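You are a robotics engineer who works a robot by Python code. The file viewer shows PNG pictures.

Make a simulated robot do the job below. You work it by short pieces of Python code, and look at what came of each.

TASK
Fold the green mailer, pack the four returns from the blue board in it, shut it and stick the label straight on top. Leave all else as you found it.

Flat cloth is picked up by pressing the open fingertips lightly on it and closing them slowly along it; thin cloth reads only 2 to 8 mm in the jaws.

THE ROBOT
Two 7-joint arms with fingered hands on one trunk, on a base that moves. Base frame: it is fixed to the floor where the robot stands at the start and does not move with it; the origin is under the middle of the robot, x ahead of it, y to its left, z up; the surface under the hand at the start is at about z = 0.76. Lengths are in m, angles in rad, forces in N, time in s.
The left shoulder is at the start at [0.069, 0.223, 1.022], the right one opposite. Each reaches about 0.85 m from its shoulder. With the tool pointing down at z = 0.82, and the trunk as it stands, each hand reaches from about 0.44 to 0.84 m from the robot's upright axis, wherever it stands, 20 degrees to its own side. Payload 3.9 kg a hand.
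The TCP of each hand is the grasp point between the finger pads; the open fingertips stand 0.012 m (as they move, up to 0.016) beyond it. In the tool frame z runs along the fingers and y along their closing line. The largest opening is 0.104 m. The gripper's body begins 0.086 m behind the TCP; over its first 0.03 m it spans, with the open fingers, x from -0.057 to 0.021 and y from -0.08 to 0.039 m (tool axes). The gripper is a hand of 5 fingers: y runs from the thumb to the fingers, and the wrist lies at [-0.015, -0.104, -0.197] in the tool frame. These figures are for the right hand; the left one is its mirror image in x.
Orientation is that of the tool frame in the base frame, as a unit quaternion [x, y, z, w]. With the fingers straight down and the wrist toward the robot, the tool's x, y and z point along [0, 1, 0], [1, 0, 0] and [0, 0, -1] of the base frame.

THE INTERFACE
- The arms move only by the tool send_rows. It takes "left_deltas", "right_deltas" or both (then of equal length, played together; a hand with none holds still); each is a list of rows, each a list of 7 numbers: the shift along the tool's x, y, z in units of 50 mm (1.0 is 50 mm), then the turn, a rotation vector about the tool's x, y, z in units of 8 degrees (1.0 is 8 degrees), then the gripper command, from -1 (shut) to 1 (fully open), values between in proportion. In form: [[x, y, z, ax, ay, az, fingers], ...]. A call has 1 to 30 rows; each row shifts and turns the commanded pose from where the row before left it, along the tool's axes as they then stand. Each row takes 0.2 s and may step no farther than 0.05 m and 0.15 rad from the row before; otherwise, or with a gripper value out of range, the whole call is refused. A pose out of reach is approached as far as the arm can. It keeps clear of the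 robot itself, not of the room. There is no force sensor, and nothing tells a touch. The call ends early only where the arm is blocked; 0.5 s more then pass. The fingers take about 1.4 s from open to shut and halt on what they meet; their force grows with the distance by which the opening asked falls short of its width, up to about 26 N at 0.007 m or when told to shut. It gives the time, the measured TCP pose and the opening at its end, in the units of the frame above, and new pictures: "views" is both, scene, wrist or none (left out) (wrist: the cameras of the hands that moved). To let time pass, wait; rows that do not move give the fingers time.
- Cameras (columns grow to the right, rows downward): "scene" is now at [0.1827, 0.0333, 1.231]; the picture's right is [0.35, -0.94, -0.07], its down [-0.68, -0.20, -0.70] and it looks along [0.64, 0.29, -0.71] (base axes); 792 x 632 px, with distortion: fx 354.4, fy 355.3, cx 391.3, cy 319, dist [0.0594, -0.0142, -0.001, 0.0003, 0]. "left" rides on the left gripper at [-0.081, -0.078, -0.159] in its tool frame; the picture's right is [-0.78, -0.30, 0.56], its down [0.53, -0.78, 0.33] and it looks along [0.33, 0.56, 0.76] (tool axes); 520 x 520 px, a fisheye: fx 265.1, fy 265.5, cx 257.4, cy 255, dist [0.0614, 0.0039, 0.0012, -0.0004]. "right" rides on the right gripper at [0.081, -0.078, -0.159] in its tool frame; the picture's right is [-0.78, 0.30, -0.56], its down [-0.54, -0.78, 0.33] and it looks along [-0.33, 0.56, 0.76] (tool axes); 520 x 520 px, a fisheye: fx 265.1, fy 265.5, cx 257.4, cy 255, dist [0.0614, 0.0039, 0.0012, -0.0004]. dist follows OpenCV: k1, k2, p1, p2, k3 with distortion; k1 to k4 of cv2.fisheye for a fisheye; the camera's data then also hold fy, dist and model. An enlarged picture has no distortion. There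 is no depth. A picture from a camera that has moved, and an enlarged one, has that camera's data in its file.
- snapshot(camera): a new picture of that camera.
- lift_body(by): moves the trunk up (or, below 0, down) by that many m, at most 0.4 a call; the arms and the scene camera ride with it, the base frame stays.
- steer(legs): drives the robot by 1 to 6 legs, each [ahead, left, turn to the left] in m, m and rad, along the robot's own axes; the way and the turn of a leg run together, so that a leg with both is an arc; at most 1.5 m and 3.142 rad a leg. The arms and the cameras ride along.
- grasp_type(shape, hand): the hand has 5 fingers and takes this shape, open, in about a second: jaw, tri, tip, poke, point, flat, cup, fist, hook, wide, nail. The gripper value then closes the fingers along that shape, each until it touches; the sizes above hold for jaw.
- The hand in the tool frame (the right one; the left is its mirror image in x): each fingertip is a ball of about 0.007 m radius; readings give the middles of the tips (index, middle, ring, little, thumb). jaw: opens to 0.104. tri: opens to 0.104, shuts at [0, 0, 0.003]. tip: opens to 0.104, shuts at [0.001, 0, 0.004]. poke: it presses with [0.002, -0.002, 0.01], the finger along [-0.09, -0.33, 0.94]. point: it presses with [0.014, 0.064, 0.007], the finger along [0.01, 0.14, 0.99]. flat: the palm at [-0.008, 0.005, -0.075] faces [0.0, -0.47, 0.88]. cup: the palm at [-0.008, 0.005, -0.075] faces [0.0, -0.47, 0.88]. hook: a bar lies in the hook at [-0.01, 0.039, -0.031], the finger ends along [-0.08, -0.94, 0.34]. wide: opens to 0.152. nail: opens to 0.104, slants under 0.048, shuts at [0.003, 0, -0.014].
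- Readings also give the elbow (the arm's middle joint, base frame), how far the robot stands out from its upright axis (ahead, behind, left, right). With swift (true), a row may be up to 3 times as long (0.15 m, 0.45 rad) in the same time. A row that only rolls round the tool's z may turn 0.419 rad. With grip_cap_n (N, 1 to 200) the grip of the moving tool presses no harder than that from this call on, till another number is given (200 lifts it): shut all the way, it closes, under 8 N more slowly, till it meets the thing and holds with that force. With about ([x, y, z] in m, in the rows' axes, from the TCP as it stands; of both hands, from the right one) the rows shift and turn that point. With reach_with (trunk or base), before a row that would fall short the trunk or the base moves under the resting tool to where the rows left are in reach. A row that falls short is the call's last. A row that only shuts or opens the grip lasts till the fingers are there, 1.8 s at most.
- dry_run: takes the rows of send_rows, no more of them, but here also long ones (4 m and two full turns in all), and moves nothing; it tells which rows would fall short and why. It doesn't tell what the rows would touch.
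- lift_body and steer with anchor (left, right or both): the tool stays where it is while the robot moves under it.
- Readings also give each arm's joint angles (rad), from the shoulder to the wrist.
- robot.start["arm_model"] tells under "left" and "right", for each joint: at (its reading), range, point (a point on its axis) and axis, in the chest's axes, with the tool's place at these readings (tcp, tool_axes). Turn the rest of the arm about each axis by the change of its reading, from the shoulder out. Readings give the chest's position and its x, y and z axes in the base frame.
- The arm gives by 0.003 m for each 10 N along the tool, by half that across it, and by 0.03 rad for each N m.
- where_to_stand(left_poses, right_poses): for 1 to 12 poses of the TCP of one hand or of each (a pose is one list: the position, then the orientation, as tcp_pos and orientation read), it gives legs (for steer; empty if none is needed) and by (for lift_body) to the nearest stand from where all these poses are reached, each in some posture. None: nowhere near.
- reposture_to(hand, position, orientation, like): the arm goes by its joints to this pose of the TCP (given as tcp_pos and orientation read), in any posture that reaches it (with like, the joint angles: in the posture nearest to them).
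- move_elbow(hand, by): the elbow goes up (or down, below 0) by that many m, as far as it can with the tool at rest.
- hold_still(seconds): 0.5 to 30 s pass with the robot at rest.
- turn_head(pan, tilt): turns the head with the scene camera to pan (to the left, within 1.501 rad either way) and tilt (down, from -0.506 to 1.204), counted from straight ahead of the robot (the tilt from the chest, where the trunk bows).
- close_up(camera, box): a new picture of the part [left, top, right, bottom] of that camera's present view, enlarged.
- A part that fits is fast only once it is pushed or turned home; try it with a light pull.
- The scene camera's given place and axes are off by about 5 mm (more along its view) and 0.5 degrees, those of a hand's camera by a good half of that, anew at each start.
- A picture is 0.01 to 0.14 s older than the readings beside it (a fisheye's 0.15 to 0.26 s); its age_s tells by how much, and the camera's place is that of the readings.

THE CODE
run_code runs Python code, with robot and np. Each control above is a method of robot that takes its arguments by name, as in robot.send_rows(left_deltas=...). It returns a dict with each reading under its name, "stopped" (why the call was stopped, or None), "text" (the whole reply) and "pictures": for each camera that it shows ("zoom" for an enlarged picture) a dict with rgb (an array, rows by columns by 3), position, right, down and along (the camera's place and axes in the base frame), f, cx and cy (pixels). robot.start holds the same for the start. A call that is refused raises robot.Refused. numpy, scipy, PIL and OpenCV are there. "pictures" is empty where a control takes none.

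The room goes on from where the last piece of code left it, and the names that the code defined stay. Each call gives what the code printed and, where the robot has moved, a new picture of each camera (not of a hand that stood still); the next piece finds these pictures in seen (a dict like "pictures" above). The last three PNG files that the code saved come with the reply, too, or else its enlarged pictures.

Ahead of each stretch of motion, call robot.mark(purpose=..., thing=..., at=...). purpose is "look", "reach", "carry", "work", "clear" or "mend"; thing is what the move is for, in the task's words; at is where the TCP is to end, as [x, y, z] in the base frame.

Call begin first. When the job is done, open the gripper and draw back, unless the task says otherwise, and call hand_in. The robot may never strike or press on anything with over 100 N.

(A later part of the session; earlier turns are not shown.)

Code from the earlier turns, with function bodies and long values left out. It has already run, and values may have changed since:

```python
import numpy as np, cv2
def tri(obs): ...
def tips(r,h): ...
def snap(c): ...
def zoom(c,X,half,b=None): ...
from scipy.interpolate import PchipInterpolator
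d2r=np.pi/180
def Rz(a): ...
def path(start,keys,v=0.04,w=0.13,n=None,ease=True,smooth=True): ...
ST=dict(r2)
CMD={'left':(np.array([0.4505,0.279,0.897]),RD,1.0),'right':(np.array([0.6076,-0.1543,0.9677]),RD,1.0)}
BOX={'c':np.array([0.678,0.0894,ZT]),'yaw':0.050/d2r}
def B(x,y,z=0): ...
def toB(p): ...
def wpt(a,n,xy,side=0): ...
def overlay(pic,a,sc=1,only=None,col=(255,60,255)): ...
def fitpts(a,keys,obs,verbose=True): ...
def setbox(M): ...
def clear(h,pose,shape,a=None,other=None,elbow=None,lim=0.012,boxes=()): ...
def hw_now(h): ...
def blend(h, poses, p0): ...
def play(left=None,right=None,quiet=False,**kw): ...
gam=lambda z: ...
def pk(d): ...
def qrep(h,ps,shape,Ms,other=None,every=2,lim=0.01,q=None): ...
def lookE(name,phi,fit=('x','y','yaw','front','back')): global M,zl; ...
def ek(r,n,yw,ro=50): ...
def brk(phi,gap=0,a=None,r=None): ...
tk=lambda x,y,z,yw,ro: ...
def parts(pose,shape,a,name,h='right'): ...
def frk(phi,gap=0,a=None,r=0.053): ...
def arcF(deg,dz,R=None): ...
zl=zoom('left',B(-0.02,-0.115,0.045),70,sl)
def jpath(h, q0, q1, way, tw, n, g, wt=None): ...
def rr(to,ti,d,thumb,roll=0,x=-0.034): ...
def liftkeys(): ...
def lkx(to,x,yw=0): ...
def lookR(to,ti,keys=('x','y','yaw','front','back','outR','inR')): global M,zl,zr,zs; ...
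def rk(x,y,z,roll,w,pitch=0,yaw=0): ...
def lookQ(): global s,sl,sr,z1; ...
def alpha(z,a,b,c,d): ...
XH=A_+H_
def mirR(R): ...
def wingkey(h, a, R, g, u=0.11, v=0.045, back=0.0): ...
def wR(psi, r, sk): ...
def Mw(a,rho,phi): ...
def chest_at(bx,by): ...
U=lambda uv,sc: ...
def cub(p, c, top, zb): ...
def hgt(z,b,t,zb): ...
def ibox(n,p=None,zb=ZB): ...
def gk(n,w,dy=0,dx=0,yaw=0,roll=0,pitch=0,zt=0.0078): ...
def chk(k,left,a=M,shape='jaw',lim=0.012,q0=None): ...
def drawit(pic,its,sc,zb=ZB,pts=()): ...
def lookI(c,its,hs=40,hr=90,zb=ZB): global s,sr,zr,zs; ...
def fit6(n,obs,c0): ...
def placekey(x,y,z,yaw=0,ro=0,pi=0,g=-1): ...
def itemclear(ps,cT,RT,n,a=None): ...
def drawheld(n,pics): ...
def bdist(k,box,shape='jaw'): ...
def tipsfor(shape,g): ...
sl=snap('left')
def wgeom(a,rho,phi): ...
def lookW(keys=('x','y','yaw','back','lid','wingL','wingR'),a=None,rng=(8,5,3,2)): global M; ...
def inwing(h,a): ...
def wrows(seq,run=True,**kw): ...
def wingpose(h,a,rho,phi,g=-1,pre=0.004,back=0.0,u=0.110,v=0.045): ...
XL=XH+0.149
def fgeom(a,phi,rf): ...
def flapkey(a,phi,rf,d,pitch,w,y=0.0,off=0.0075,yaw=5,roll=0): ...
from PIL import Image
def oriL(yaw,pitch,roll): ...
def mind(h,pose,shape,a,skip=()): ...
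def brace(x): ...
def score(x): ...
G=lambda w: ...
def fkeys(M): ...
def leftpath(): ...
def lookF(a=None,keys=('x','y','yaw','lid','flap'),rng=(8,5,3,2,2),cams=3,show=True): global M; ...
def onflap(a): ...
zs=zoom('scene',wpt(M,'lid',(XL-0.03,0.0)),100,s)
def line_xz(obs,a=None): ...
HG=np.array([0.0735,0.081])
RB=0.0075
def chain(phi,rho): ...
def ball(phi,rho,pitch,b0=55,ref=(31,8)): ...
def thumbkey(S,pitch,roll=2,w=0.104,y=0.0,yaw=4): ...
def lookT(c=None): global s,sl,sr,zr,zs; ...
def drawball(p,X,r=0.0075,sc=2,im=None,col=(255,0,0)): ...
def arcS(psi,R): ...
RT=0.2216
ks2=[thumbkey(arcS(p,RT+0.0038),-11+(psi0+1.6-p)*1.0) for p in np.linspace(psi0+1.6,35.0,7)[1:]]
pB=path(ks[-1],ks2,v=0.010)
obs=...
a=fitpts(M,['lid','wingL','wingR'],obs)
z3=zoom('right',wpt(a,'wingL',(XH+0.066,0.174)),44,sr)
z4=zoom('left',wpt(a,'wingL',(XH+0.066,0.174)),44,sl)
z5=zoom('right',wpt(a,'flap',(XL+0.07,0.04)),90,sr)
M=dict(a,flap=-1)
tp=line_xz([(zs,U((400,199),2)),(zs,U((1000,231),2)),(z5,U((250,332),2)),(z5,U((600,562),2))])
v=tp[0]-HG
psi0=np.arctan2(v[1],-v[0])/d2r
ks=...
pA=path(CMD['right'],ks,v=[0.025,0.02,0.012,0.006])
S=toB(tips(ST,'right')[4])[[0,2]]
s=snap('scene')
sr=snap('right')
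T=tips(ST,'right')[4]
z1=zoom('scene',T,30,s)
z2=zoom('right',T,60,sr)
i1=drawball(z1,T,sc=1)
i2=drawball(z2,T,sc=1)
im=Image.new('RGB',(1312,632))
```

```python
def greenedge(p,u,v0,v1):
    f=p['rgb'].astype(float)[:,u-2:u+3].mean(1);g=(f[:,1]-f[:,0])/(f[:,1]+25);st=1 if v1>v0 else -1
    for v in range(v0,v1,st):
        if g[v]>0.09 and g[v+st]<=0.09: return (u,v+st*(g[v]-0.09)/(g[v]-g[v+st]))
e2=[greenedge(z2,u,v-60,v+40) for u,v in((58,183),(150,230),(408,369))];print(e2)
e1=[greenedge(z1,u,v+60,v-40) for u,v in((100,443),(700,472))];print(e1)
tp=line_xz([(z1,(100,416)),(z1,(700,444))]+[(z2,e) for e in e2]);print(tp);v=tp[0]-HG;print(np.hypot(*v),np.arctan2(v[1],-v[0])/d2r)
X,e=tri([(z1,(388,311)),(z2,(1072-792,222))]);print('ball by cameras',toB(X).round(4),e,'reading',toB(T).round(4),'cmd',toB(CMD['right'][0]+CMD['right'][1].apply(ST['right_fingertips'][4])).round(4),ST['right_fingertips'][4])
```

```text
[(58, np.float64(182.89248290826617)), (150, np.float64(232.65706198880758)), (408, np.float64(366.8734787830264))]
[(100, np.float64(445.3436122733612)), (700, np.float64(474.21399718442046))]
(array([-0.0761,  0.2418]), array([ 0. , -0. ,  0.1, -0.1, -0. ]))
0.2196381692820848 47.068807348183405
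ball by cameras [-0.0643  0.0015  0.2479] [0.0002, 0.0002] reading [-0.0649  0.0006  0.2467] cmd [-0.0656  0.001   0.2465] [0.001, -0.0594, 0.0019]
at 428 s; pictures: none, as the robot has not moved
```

```python
LF=0.0708
REF=(48,-20);B0=25
def key(phi,rho,pitch,dx=0,dz=0): return thumbkey(ball(phi,rho,pitch,B0,REF)+[dx,dz],pitch)
k0=key(48,-1,-20)
KS=[(46,0,-17.5),(42,1.5,-12),(37,3.5,-6),(32,5,0),(26,7,7)]
pA=path(CMD['right'],[k0],v=0.004,w=0.05)+[k0];pB=path(k0,[key(*k) for k in KS],v=0.009)
for k in [(48,-1,-20)]+KS: S=ball(*k,B0,REF);print(k,S.round(4),np.hypot(*(S-HG)).round(4))
qs=qrep('right',pA+pB,'jaw',None,other=hw_now('left'),every=3,lim=0.012)
print(clear('right',pB[-1],'jaw',fgeom(M,26,7),lim=0.02))
robot.mark(purpose='work',thing='mailer lid and its front flap',at=[float(v) for v in pB[-1][0]])
play(right=pA+pB)
def lookE():
    global s,sr,sl,z1,z2,zs
    s=snap('scene');sr=snap('right');sl=snap('left');T=tips(ST,'right')[4];S=toB(T)[[0,2]];print('ball',toB(T).round(4),'R',np.hypot(*(S-HG)).round(4),'left',toB(tips(ST,'left'))[[0,1,4]].round(4).tolist())
    z1=zoom('scene',T,30,s);z2=zoom('right',T,60,sr);zs=zoom('scene',B(-0.06,0,0.10),110,s)
    i1=drawball(z1,T,sc=1);i2=drawball(z2,T,sc=1);im=Image.new('RGB',(1312,632));im.paste(i1,(0,0));im.paste(i2,(792,0));im.save('/workdir/a.png')
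    Image.fromarray(gam(zs)).resize((1188,948),Image.BICUBIC).save('/workdir/b.png')
    Image.fromarray(np.hstack([gam(sl),gam(sr)])).resize((1560,780),Image.BICUBIC).save('/workdir/c.png')
lookE()
```

```text
(48, -1, -20) [-0.0685  0.2529] 0.2229
(46, 0, -17.5) [-0.0753  0.247 ] 0.223
(42, 1.5, -12) [-0.088   0.2349] 0.2231
(37, 3.5, -6) [-0.1024  0.2183] 0.2231
(32, 5, 0) [-0.1147  0.2008] 0.2231
(26, 7, 7) [-0.1272  0.1782] 0.223
0 [0.48  0.002 0.994] [ 2.    0.15 -1.29  1.17  1.34 -1.72  1.01] e0 
3 [0.477 0.003 0.994] [ 2.01  0.11 -1.28  1.07  1.39 -1.76  0.95] e0 
6 [0.466 0.003 0.988] [ 1.99  0.17 -1.29  1.25  1.34 -1.73  1.06] e0 
9 [0.446 0.005 0.974] [ 1.97  0.25 -1.32  1.53  1.23 -1.69  1.24] e0 
12 [0.428 0.006 0.957] [ 1.94  0.3  -1.36  1.76  1.09 -1.68  1.41] e0 
14 [0.42  0.006 0.947] [ 1.93  0.31 -1.39  1.86  1.   -1.68  1.49] e0 
flap:t3 1
right pos [0.4206 0.0073 0.9476] err mm [0.4 0.9 0.1] rot err deg [0.1 0.3 0.2] w 0.1014 jaw q [1.937, 0.318, -1.396, 1.859, 1.012, -1.672, 1.489] elbow [0.2726, -0.3107, 1.0794]
clock 431.2
ball [-0.1271  0.0006  0.1796] R 0.2235 left [[0.0835, 0.0635, 0.0689], [0.0905, 0.0776, 0.0617], [-0.0039, 0.1259, 0.0908]]
at 431 s; pictures: scene, right, a.png, b.png, c.png
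```

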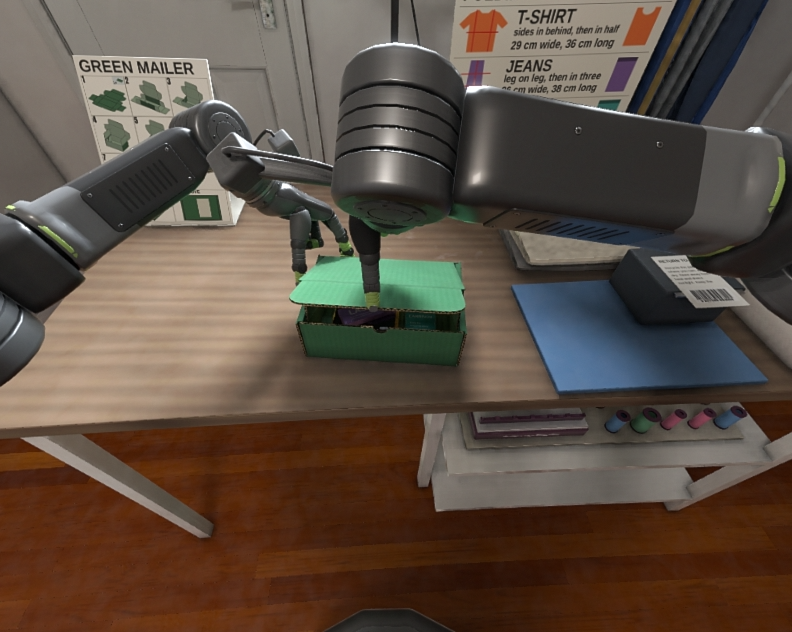

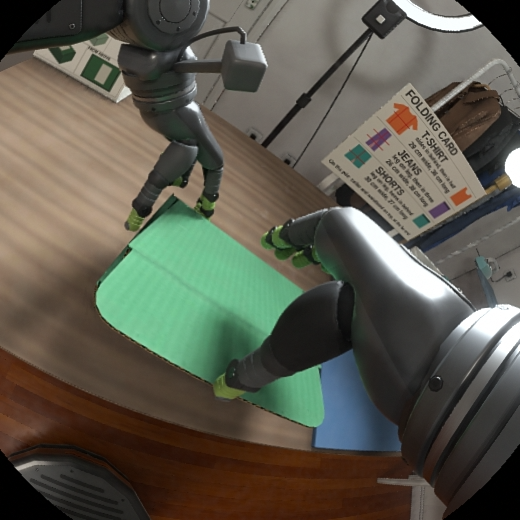

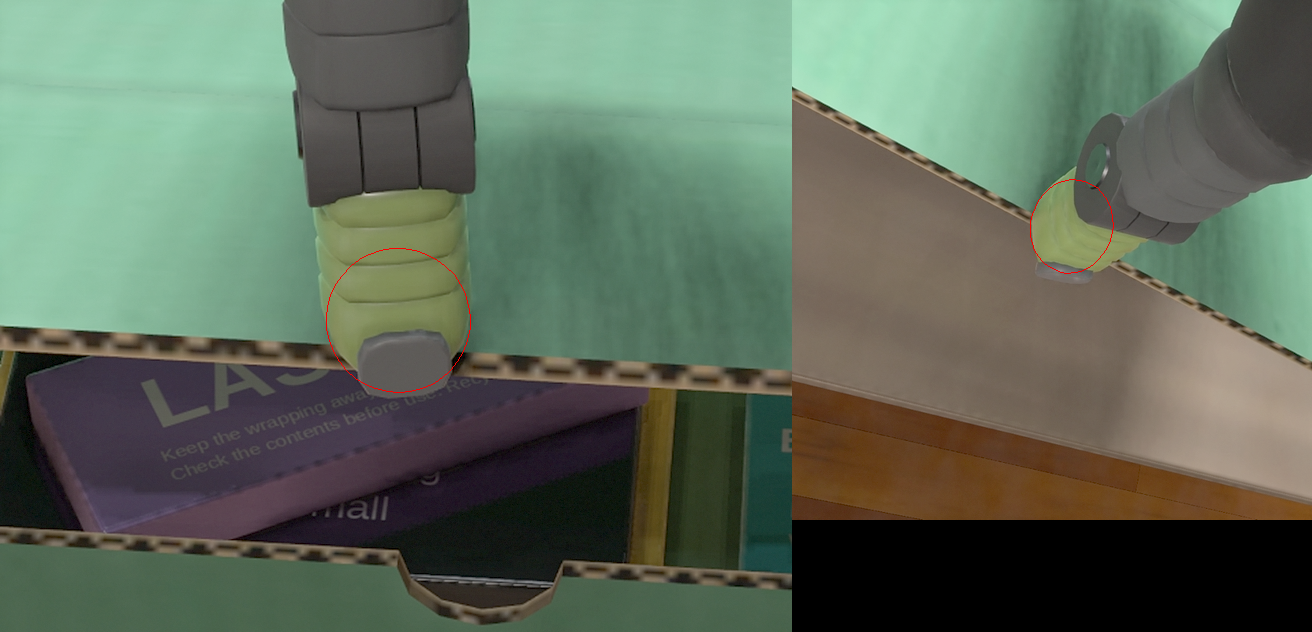

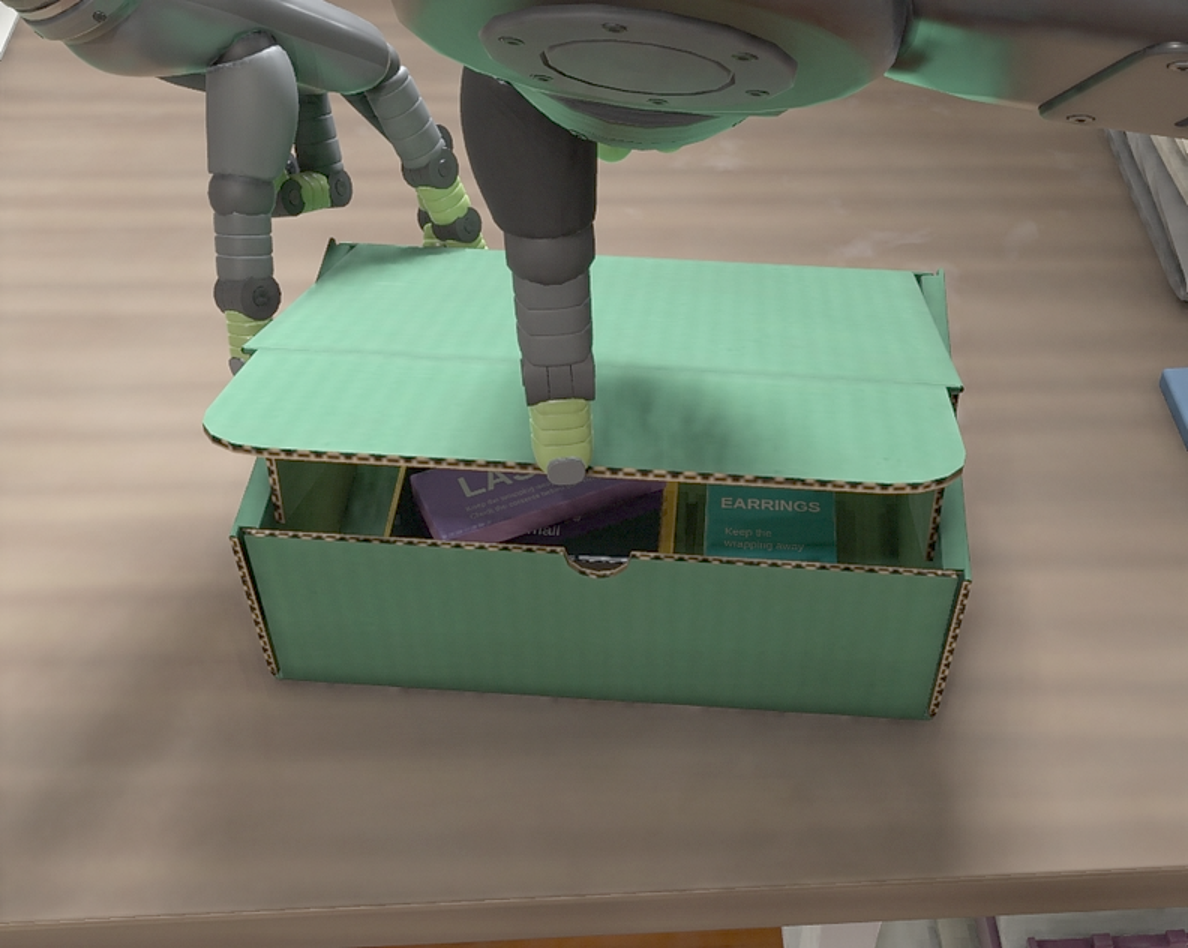

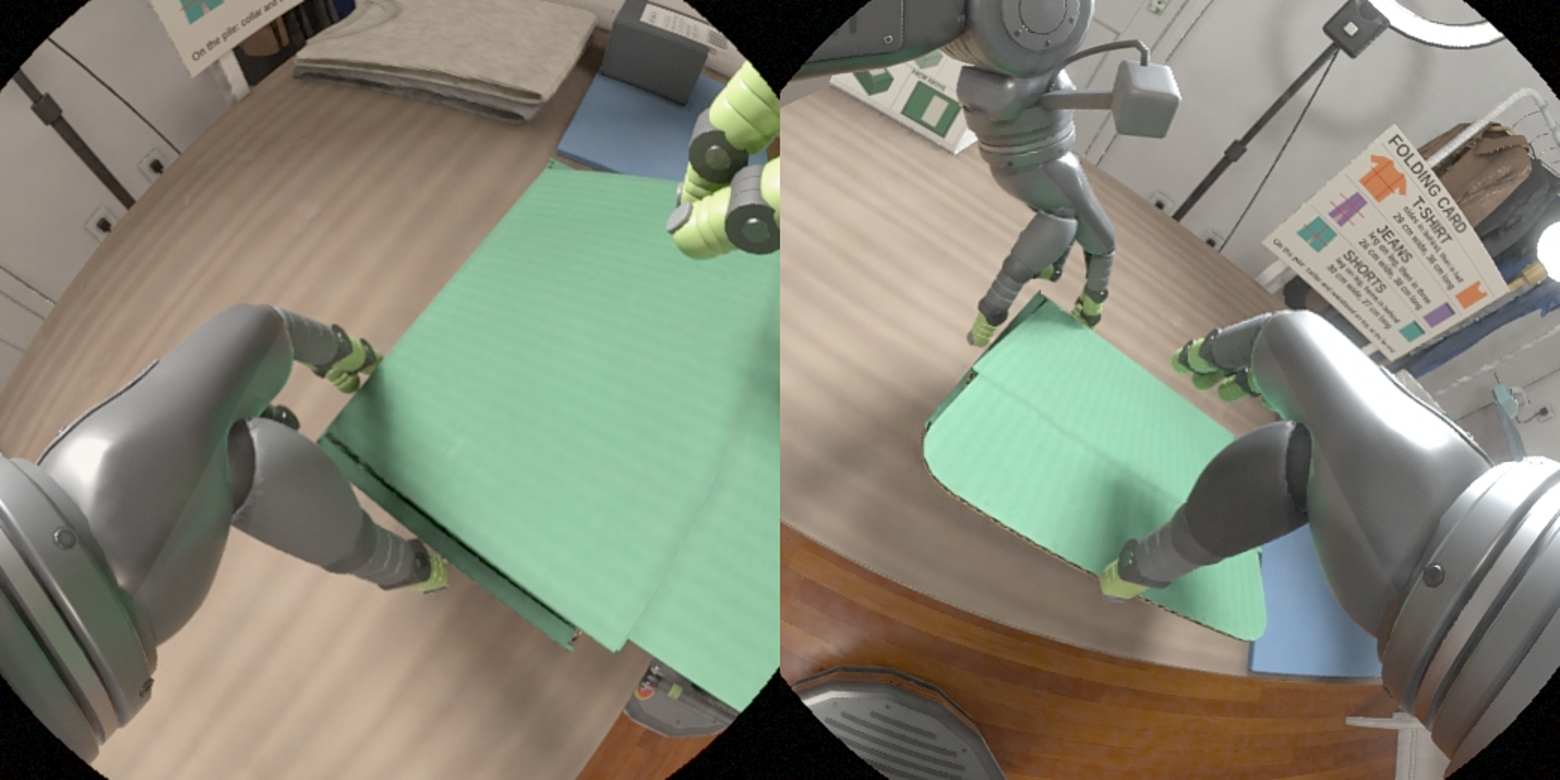

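```python
e2=[greenedge(z2,u,v-60,v+40) for u,v in((58,118),(150,167),(408,307))];e1=[greenedge(z1,u,v-40,v+40) for u,v in((100,332),(700,366))]
tp=line_xz([(z1,e) for e in e1]+[(z2,e) for e in e2]);print(tp);v=tp[0]-HG;print(np.hypot(*v),np.arctan2(v[1],-v[0])/d2r)
cr=line_xz([(zs,U((246,346),1.5)),(zs,U((960,386),1.5)),(sl,U((617,651),1.5)),(sr,U((974-780,369),1.5))]);print(cr)
v=cr[0]-[0.0743,0.0822];phi=np.arctan2(v[1],-v[0])/d2r;v=tp[0]-cr[0];al=np.arctan2(v[1],-v[0])/d2r;print('phi',phi,'flap dir',al,np.hypot(*v))
X,e=tri([(z1,(394,315)),(z2,(1075-792,226))]);S=toB(X)[[0,2]];print('ball cam',S,e);v=S-tp[0];print('dist',np.hypot(*v),'beta',al+np.arctan2(-v[0],v[1])/d2r)
```

```text
(array([-0.1277,  0.176 ]), array([-0. ,  0. ,  0.2, -0.1, -0.1]))
0.22247165825074558 25.269478354795318
(array([-0.0597,  0.1478]), array([ 0.7, -0.1,  0.2, -0.7]))
phi 26.08516369873943 flap dir 22.501547050325506 0.0735399139053983
ball cam [-0.1275  0.181 ] [0.0002, 0.0002]
dist 0.005002076543277857 beta 20.15899637853414
at 431 s; pictures: none, as the robot has not moved
```

```python
REF=(22.4,7);B0=26
Scmd=toB(CMD['right'][0]+CMD['right'][1].apply(tipsfor('jaw',1)[0][4]))[[0,2]];OFF=Scmd-ball(26,3.6,7,B0,REF);print(OFF)
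def key(phi,rho,pitch,ax=0,dz=0,y=0):
    S=ball(phi,rho,pitch,B0,REF);u=(HG-S)/np.linalg.norm(HG-S);return thumbkey(S+OFF+u*ax+[0,dz],pitch,y=y)
pB=path(CMD['right'],[key(26,5,17,0.001),key(26,12,26,0.003),key(26.5,20,31,0.0045)],v=0.005,w=0.07)
qs=qrep('right',pB,'jaw',None,other=hw_now('left'),every=3,lim=0.012)
robot.mark(purpose='work',thing='front flap of the mailer lid (fold)',at=[float(v) for v in pB[-1][0]])
play(right=pB)
lookE()
```

```text
[-0.0016 -0.0039]
0 [0.42  0.006 0.95 ] [ 1.94  0.32 -1.41  1.88  0.97 -1.67  1.51] e0 
3 [0.414 0.006 0.955] [ 1.95  0.32 -1.48  2.03  0.77 -1.72  1.64] e0 
6 [0.408 0.006 0.951] [ 1.94  0.31 -1.58  2.14  0.56 -1.78  1.75] e0 
right pos [0.4075 0.0058 0.9501] err mm [-0.2 -0.2 -0.5] rot err deg [-0.  -0.   0.3] w 0.0985 jaw q [1.963, 0.311, -1.592, 2.145, 0.578, -1.777, 1.766] elbow [0.271, -0.3099, 1.0836]
clock 433.1
ball [-0.1316 -0.0006  0.1583] R 0.2191 left [[0.0837, 0.0635, 0.0686], [0.0907, 0.0776, 0.0614], [-0.0037, 0.126, 0.0905]]
at 433 s; pictures: scene, right, a.png, b.png, c.png
```

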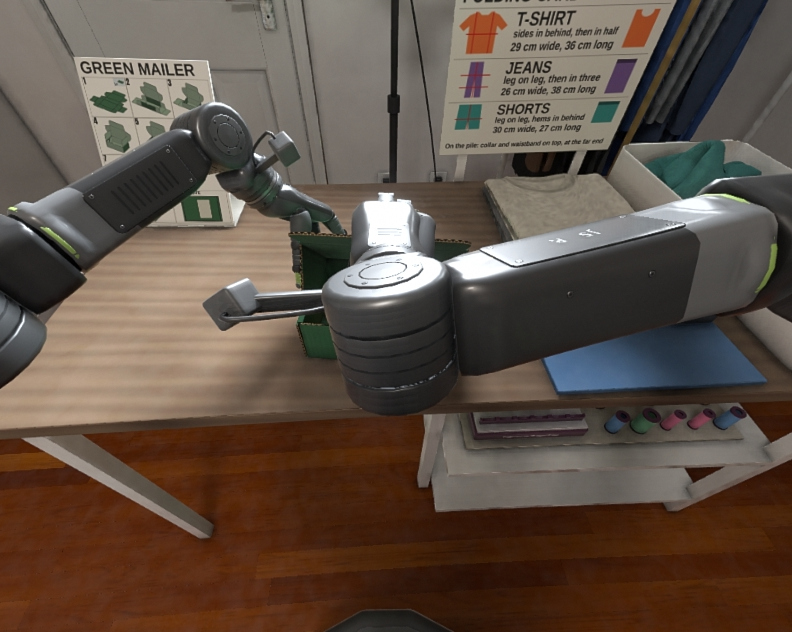

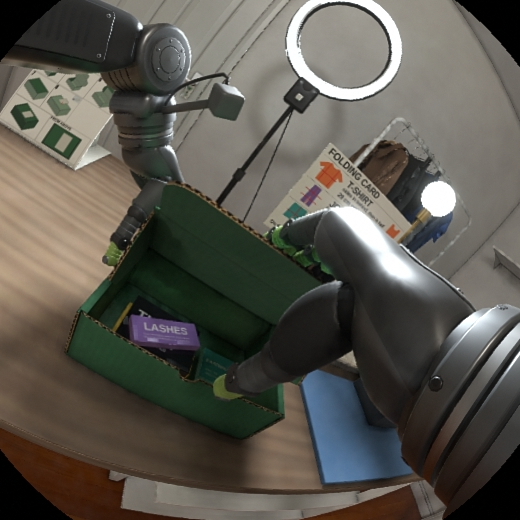

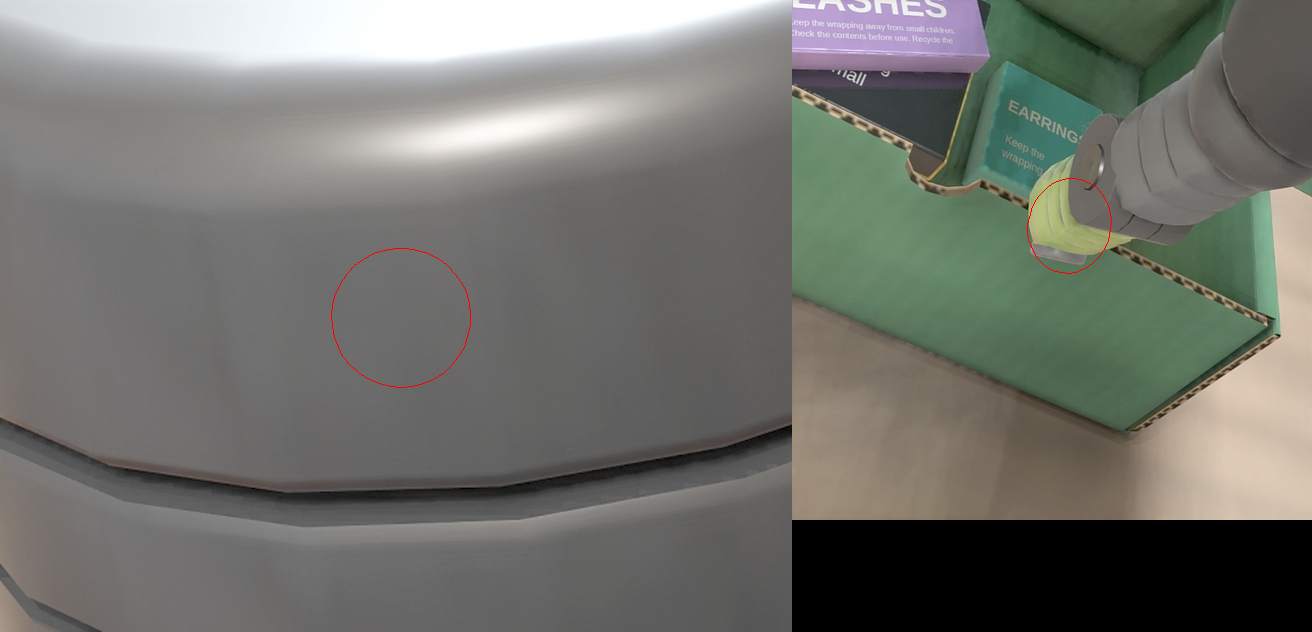

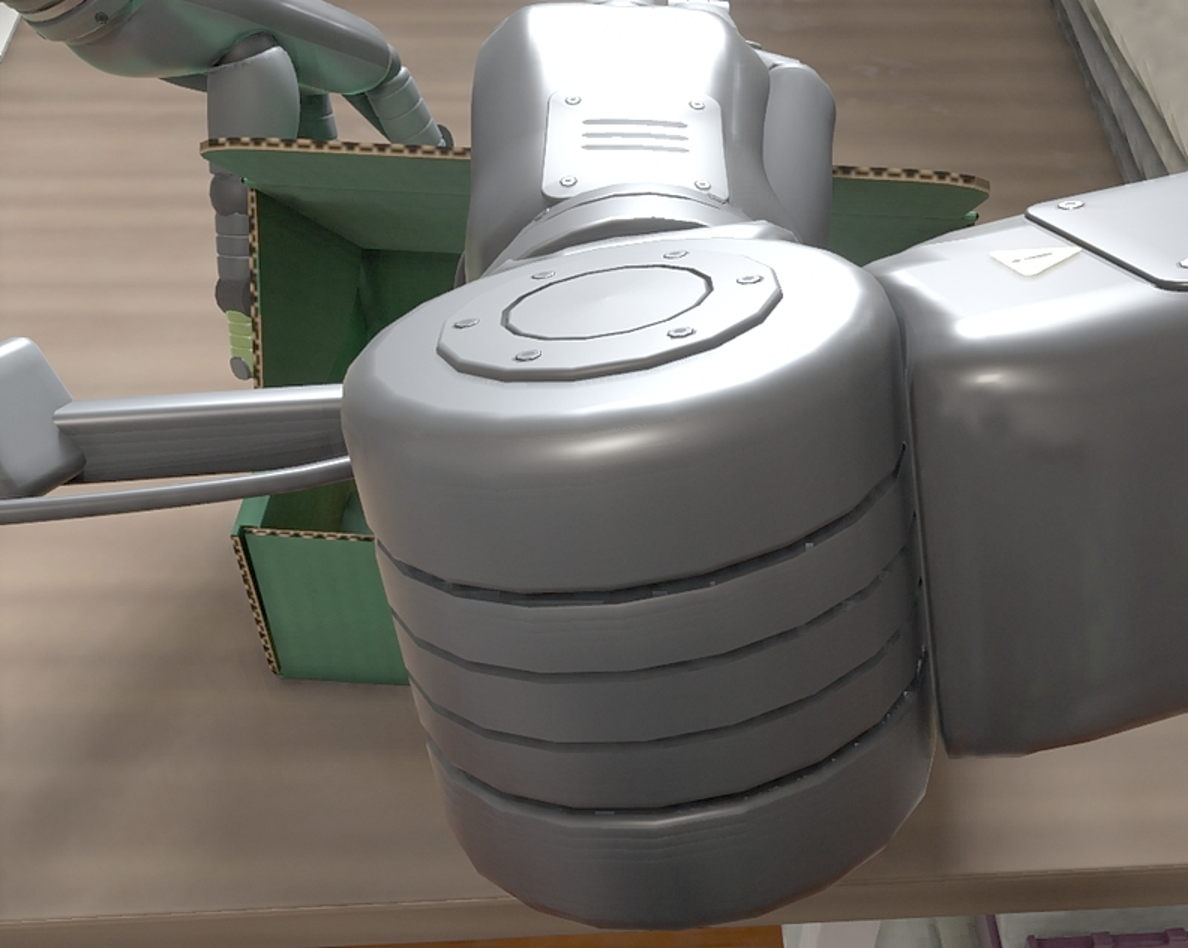

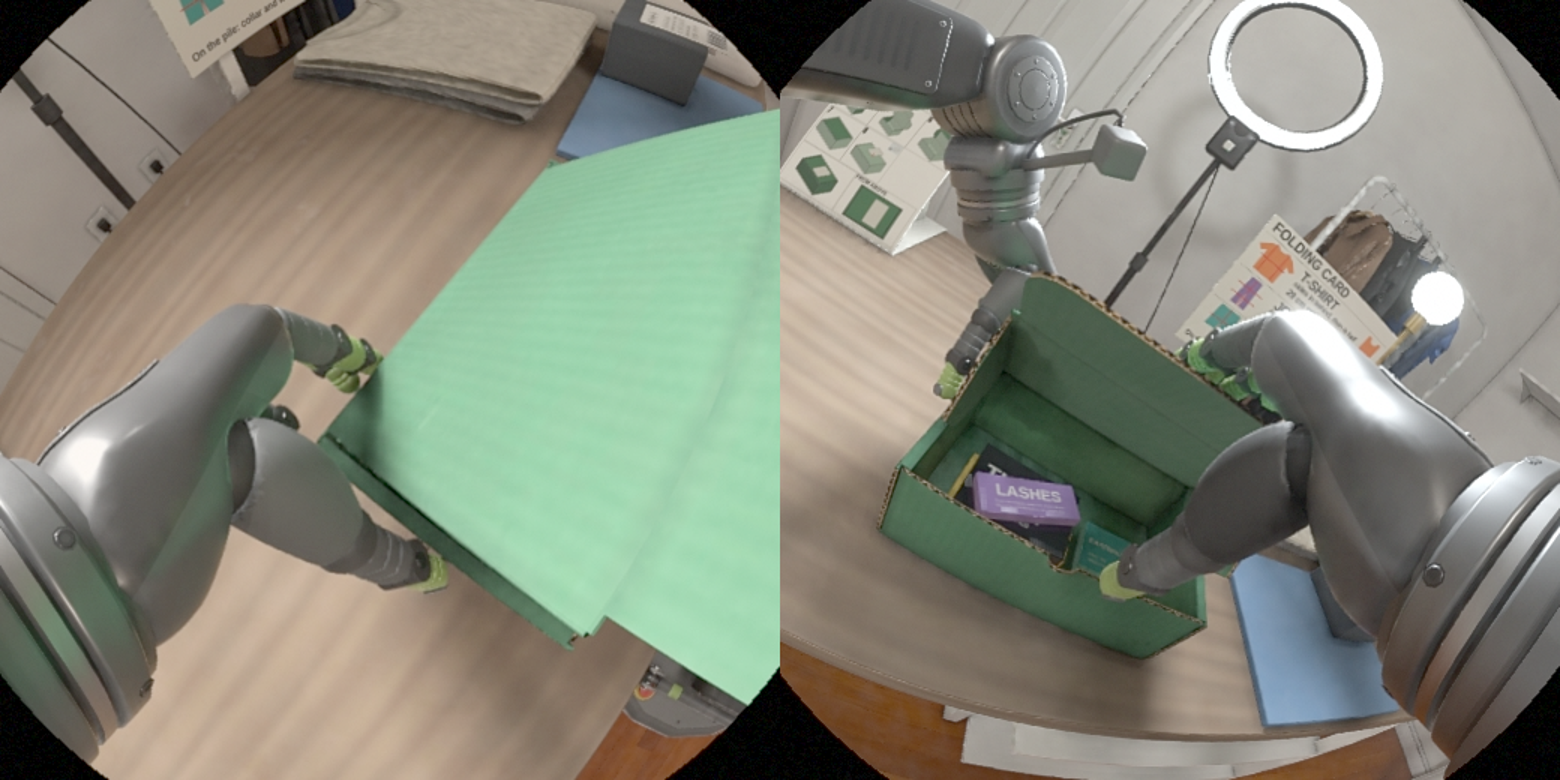

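```python
z5=zoom('right',wpt(fgeom(M,45,0),'flap',(XL+0.02,0.07)),90,sr)
tp=line_xz([(zs,U((280,139),1.5)),(zs,U((880,168),1.5)),(sr,U((1100-780,296),1.5))]);print(tp)
cr=line_xz([(zs,U((246,178),1.5)),(zs,U((975,213),1.5)),(sl,U((591,634),1.5)),(sr,U((1017-780,312),1.5))]);print(cr)
v=cr[0]-[0.0743,0.0822];phi=np.arctan2(v[1],-v[0])/d2r;v=tp[0]-cr[0];al=np.arctan2(v[1],-v[0])/d2r;print('phi',phi,'flap dir',al,np.hypot(*v))
a=fgeom(M,phi,phi-al)
overlay(dict(z5,rgb=gam(z5)),a,2,only=['lid','flap','wingL']).save('/workdir/a.png')
print([ (round(np.hypot(*(toB(p[0]+p[1].apply([0,-0.06,0.002]))[[0,2]]-HG)),4)) for p in pB])
```

```text
(array([-0.0889,  0.2433]), array([ 0.1, -0.1, -0. ]))
(array([-0.03  ,  0.1884]), array([-0.3, -0.4,  0.1,  0.7]))
phi 45.527330480372 flap dir 42.9772561568287 0.08045405027077329
[np.float64(0.2233), np.float64(0.2236), np.float64(0.223), np.float64(0.2221), np.float64(0.2214), np.float64(0.2196), np.float64(0.2183)]
at 433 s; pictures: a.png
```

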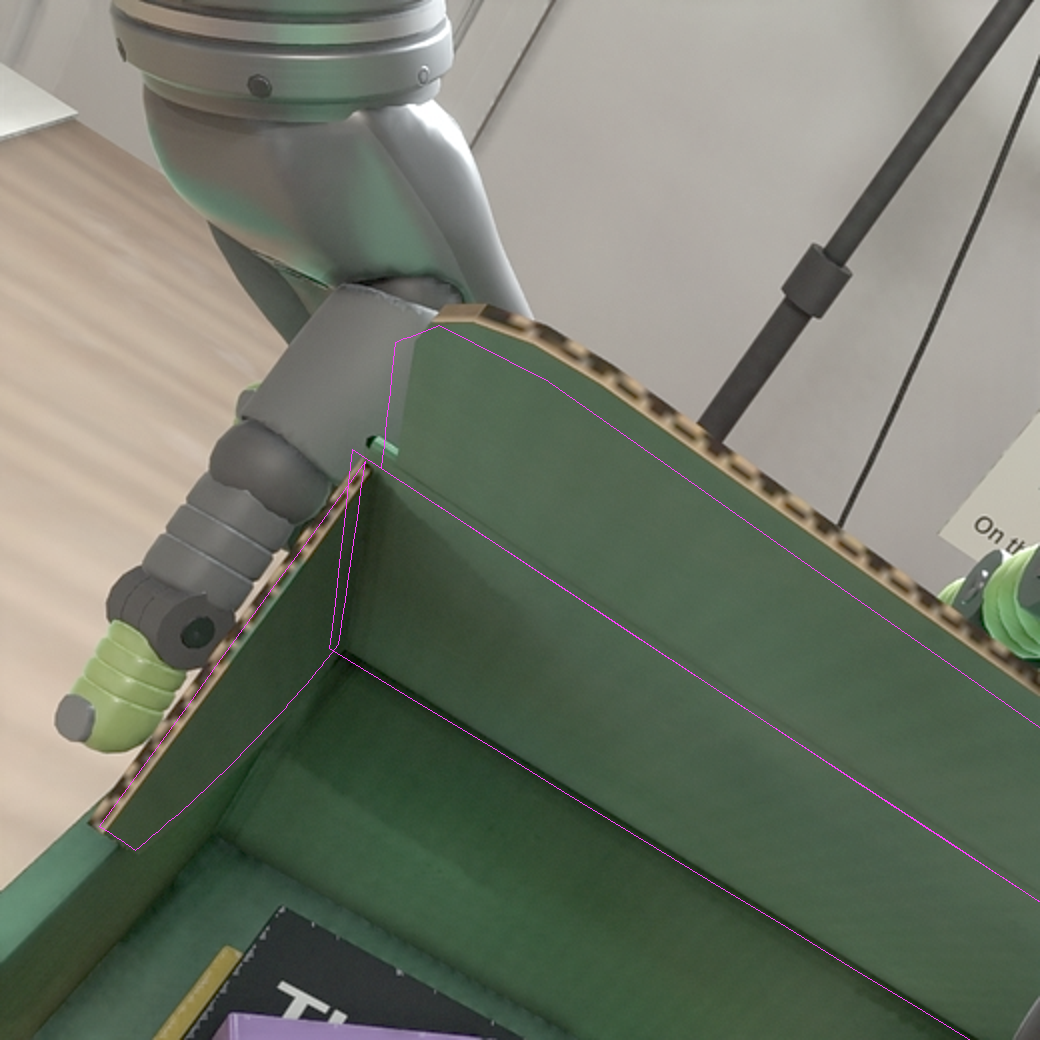

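```python
M=fgeom(M,46,-1);setbox(M);HG=np.array([0.0745,0.081]);LL=0.1488
def face(phi,rho,pitch,ax=0.0,d0=0.060,ref=(47,-8)):
    C,t,n,T=chain(phi,rho);d=d0-RB*((ref[0]-(phi-rho))-(pitch-ref[1]))*d2r;S=C+d*t+0.009*n
    u=(HG-S)/np.linalg.norm(HG-S);return np.r_[S+u*ax,pitch]
def curS():
    p=CMD['right'];z=Rz(-BOX['yaw']).apply(p[1].apply([0,0,1]));return np.r_[toB(p[0]+p[1].apply(tipsfor('jaw',1)[0][4]))[[0,2]],np.arctan2(z[0],-z[2])/d2r]
def tpath(keys,v,w=4.0,y=0.0,start=None):
    K_=np.array([curS() if start is None else start]+[np.array(k,float) for k in keys]);vv=np.broadcast_to(v,len(keys))
    t=np.r_[0,np.cumsum([max(np.hypot(*(K_[i+1,:2]-K_[i,:2]))/vv[i],abs(K_[i+1,2]-K_[i,2])/w,1e-3) for i in range(len(keys))])]
    f=PchipInterpolator(t,K_);N=int(np.ceil(t[-1]+1));wt=np.ones(N);wt[0]=wt[-1]=0.5
    out=[thumbkey(k[:2],k[2],y=y) for k in f(np.clip(np.cumsum(wt)/wt.sum()*t[-1],0,t[-1]))]
    return blend('right',out,thumbkey(K_[0,:2],K_[0,2],y=y)) if start is None else out
print(curS())
hv=face(49.5,0,-8)
pA=tpath([(-0.130,0.20,22),(-0.113,0.246,8),(-0.086,0.261,-3),hv],v=[0.025,0.025,0.018,0.010],w=7)
KS=[(46,0,-8),(38,3,-5),(28,5,-1),(18,7,3),(11,13,6),(8,30,11,0.002)]
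pB=tpath([face(*k) for k in KS],v=[0.008,0.014,0.016,0.016,0.012,0.008],start=hv)
print(len(pA),len(pB))
for p in pA: print(clear('right',p,'jaw',M,other=hw_now('left'),lim=0.012))
for k in KS+[(8,50,20,.004),(10,65,26,.004),(16,80,26),(26,95,24),(33,108,22),(32,116,22)]:
    f=face(*k);kk=thumbkey(f[:2],f[2]);print(k,f.round(4),clear('right',kk,'jaw',fgeom(M,k[0],k[1]),other=hw_now('left'),lim=0.016))
qs=qrep('right',pA+pB,'jaw',None,every=4)
```

```text
[-0.1308  0.158  30.851 ]
10 16
flap:r2 12,r1 12








flap:t3 12
(46, 0, -8) [-0.064   0.2374 -8.    ] flap:t3 -0
(38, 3, -5) [-0.0858  0.2137 -5.    ] flap:t3 0
(28, 5, -1) [-0.1065  0.1817 -1.    ] flap:t3 0
(18, 7, 3) [-0.121   0.1466  3.    ] flap:t3 1
(11, 13, 6) [-0.1273  0.1165  6.    ] flap:t3 1
(8, 30, 11, 0.002) [-0.1238  0.0899 11.    ] lid:m3 10,i3 12,r3 14 | flap:t3 -0
(8, 50, 20, 0.004) [-0.1135  0.0737 20.    ] lid:m3 13,i3 14 | flap:t3 -2
(10, 65, 26, 0.004) [-0.1047  0.0704 26.    ] flap:t3 -3
(16, 80, 26) [-0.0985  0.0811 26.    ] flap:t3 1
(26, 95, 24) [-0.0852  0.1037 24.    ] flap:t3 0
(33, 108, 22) [-0.0714  0.118  22.    ] flap:t3 0
(32, 116, 22) [-0.0655  0.1143 22.    ] lid:t2 15 | flap:t3 0
0 [0.409 0.006 0.961] [ 1.98  0.31 -1.55  2.11  0.64 -1.76  1.73] e0 
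4 [0.447 0.004 1.02 ] [ 2.04  0.26 -1.31  1.59  1.17 -1.69  1.28] e0 
8 [0.49  0.001 1.005] [ 2.01  0.17 -1.3   1.25  1.25 -1.66  1.05] e0 
12 [0.476 0.002 0.984] [ 1.97  0.21 -1.31  1.36  1.23 -1.66  1.12] e0 
16 [0.441 0.005 0.942] [ 1.9   0.29 -1.36  1.68  1.1  -1.65  1.34] e0 
20 [0.422 0.006 0.894] [ 1.83  0.32 -1.44  1.87  0.93 -1.63  1.51] e0 
24 [0.422 0.006 0.866] [ 1.77  0.33 -1.52  1.94  0.76 -1.62  1.59] e0 
25 [0.423 0.006 0.863] [ 1.77  0.33 -1.52  1.94  0.74 -1.62  1.6 ] e0
at 433 s; pictures: none, as the robot has not moved
```

```python
robot.mark(purpose='mend',thing='mailer lid (flap slid off the thumb; thumb back on its face)',at=[float(v) for v in pA[-1][0]])
play(right=pA,quiet=True)
robot.mark(purpose='work',thing='front flap of the mailer lid (crease it over the rim)',at=[float(v) for v in pB[-1][0]])
play(right=pB)
def lookG(a=None):
    global s,sr,sl,z2,zs,zl
    s=snap('scene');sr=snap('right');sl=snap('left');T=tips(ST,'right')[4];print('ball',toB(T).round(4),'cmd',curS().round(4),'left',toB(tips(ST,'left'))[[0,1,4]].round(4).tolist())
    z2=zoom('right',B(-0.085,0.04,0.08),110,sr);zs=zoom('scene',B(-0.05,0,0.07),110,s);zl=zoom('left',B(-0.06,0.09,0.09),110,sl)
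    a=a or M
    overlay(dict(z2,rgb=gam(z2)),a,2,only=['flap','front']).save('/workdir/a.png')
    overlay(dict(zs,rgb=gam(zs)),a,1.5,only=['flap','front','lid']).save('/workdir/b.png')
    overlay(dict(zl,rgb=gam(zl)),a,2,only=['flap','lid','spL']).save('/workdir/c.png')
lookG(fgeom(M,5,15))
```

```text
right pos [0.4231 0.0053 0.8633] err mm [ 0.3 -0.7 -0. ] rot err deg [0.  0.1 0.1] w 0.0955 jaw q [1.808, 0.335, -1.55, 1.951, 0.773, -1.6, 1.621] elbow [0.2719, -0.3154, 1.0332]
clock 439.2
ball [-0.1193 -0.001   0.091 ] cmd [-0.1238  0.0899 10.8458] left [[0.0835, 0.0634, 0.069], [0.0905, 0.0775, 0.0618], [-0.0039, 0.1258, 0.0909]]
at 442 s; pictures: scene, right, a.png, b.png, c.png
```

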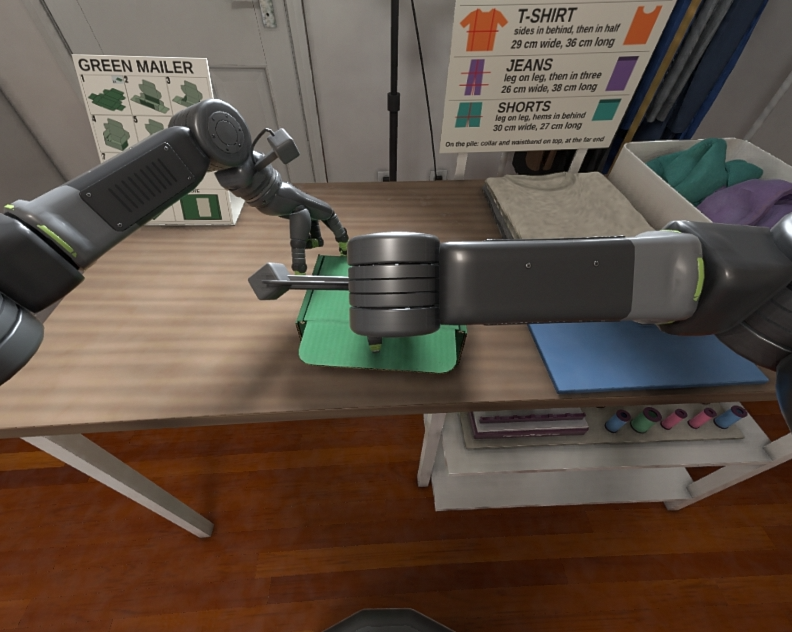

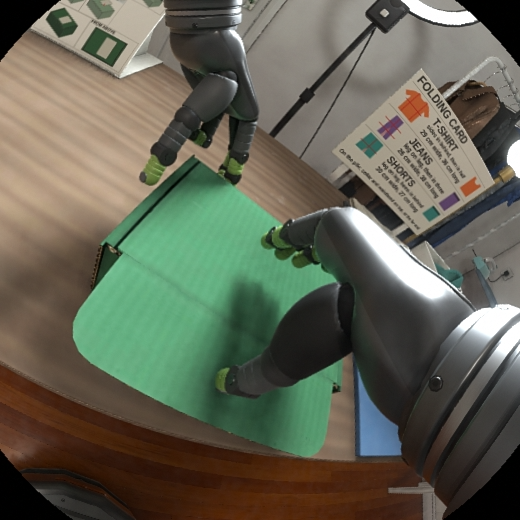

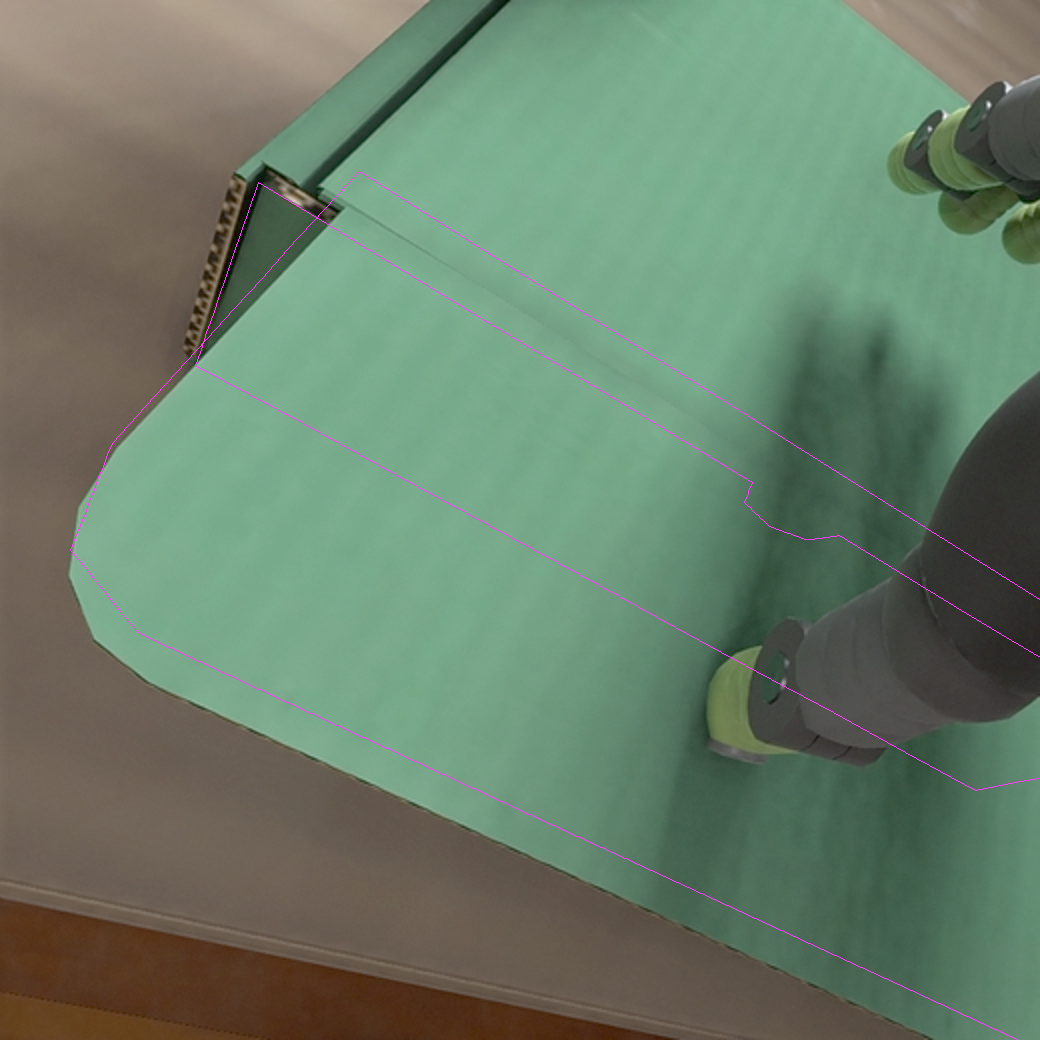

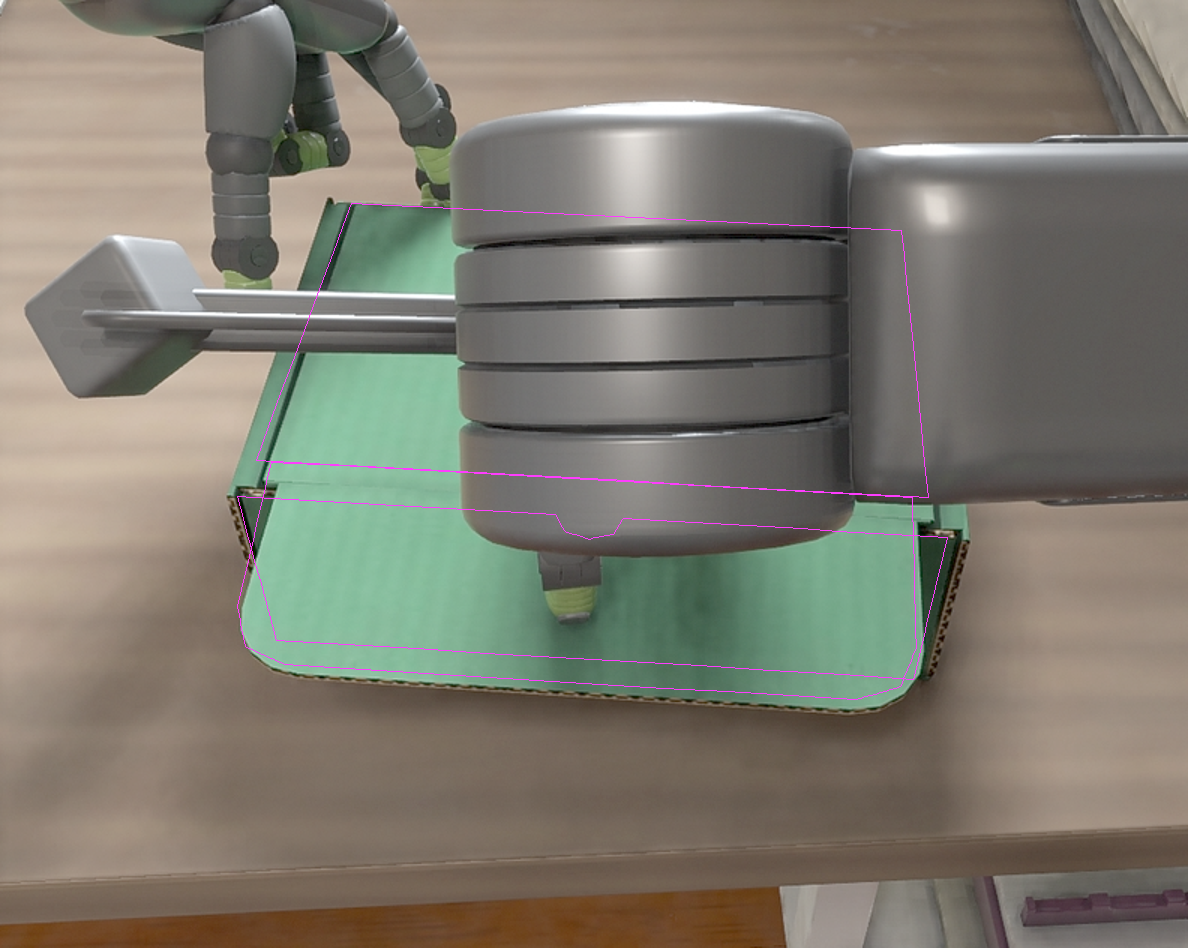

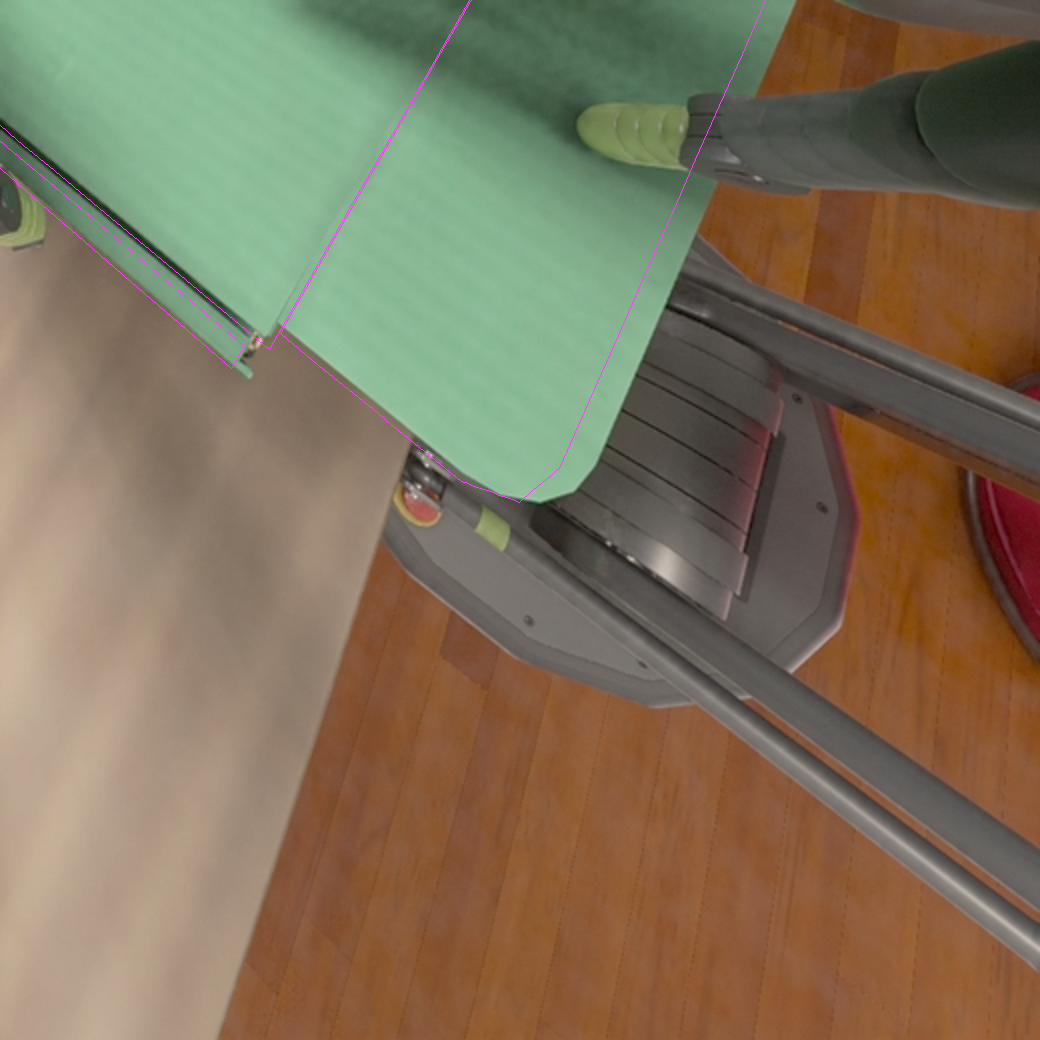

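```python
tp=line_xz([(zs,U((400,681),1.5)),(zs,U((800,706),1.5)),(z2,U((200,704),2)),(z2,U((800,977),2)),(zl,U((640,370),2)),(zl,U((770,57),2))]);print('tip',tp)
cr=line_xz([(zs,U((279,482),1.5)),(z2,U((346,206),2)),(zl,U((278,323),2)),(zs,U((917,519),1.5))]);print('crease',cr)
X,e=tri([(z2,U((268,165),2)),(zs,U((243,487),1.5))]);print('front top inner L',toB(X).round(4),e)
X,e=tri([(z2,U((234,176),2)),(zs,U((228,497),1.5)),(zl,U((250,377),2))]);print('outer wall top front L',toB(X).round(4),e)
v=tp[0]-cr[0];print(np.hypot(*v),np.arctan2(v[1],-v[0])/d2r)
print(ST['right_fingertips'])
r=robot.dry_run(right_deltas=[[0,0,0,0,0,0,1]]);print(r['text'])
T=tips(ST,'right')[4];za_=zoom('right',T,50,sr);zb_=zoom('left',T,50,sl)
im=Image.new('RGB',(1040,520));im.paste(drawball(za_,T,sc=1),(0,0));im.paste(drawball(zb_,T,sc=1),(520,0));im.resize((1560,780)).save('/workdir/a.png')
```

```text
tip (array([-0.147 ,  0.0841]), array([ 0.1,  0. ,  0.1, -0.3, -0.2,  0.3]))
crease (array([-0.0755,  0.0868]), array([ 0.2, -0.2,  0. , -0. ]))
front top inner L [-0.071   0.1158  0.0779] [0.0009, 0.0009]
outer wall top front L [-0.0787  0.1172  0.0817] [0.0008, 0.0002, 0.0008]
0.07152412138656644 -2.2241062255491864
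[[0.0056, 0.0589, 0.0037], [-0.0107, 0.0593, 0.0043], [-0.0266, 0.059, -0.0001], [-0.0422, 0.0565, -0.0188], [-0.0005, -0.0557, 0.0018]]
every row is in reach
right fingertips at the last pose, as now bent (base frame): [[0.482, 0.011, 0.872], [0.482, -0.006, 0.871], [0.481, -0.022, 0.874], [0.476, -0.039, 0.892], [0.37, 0.008, 0.85]]
at 445 s; pictures: scene, a.png
```

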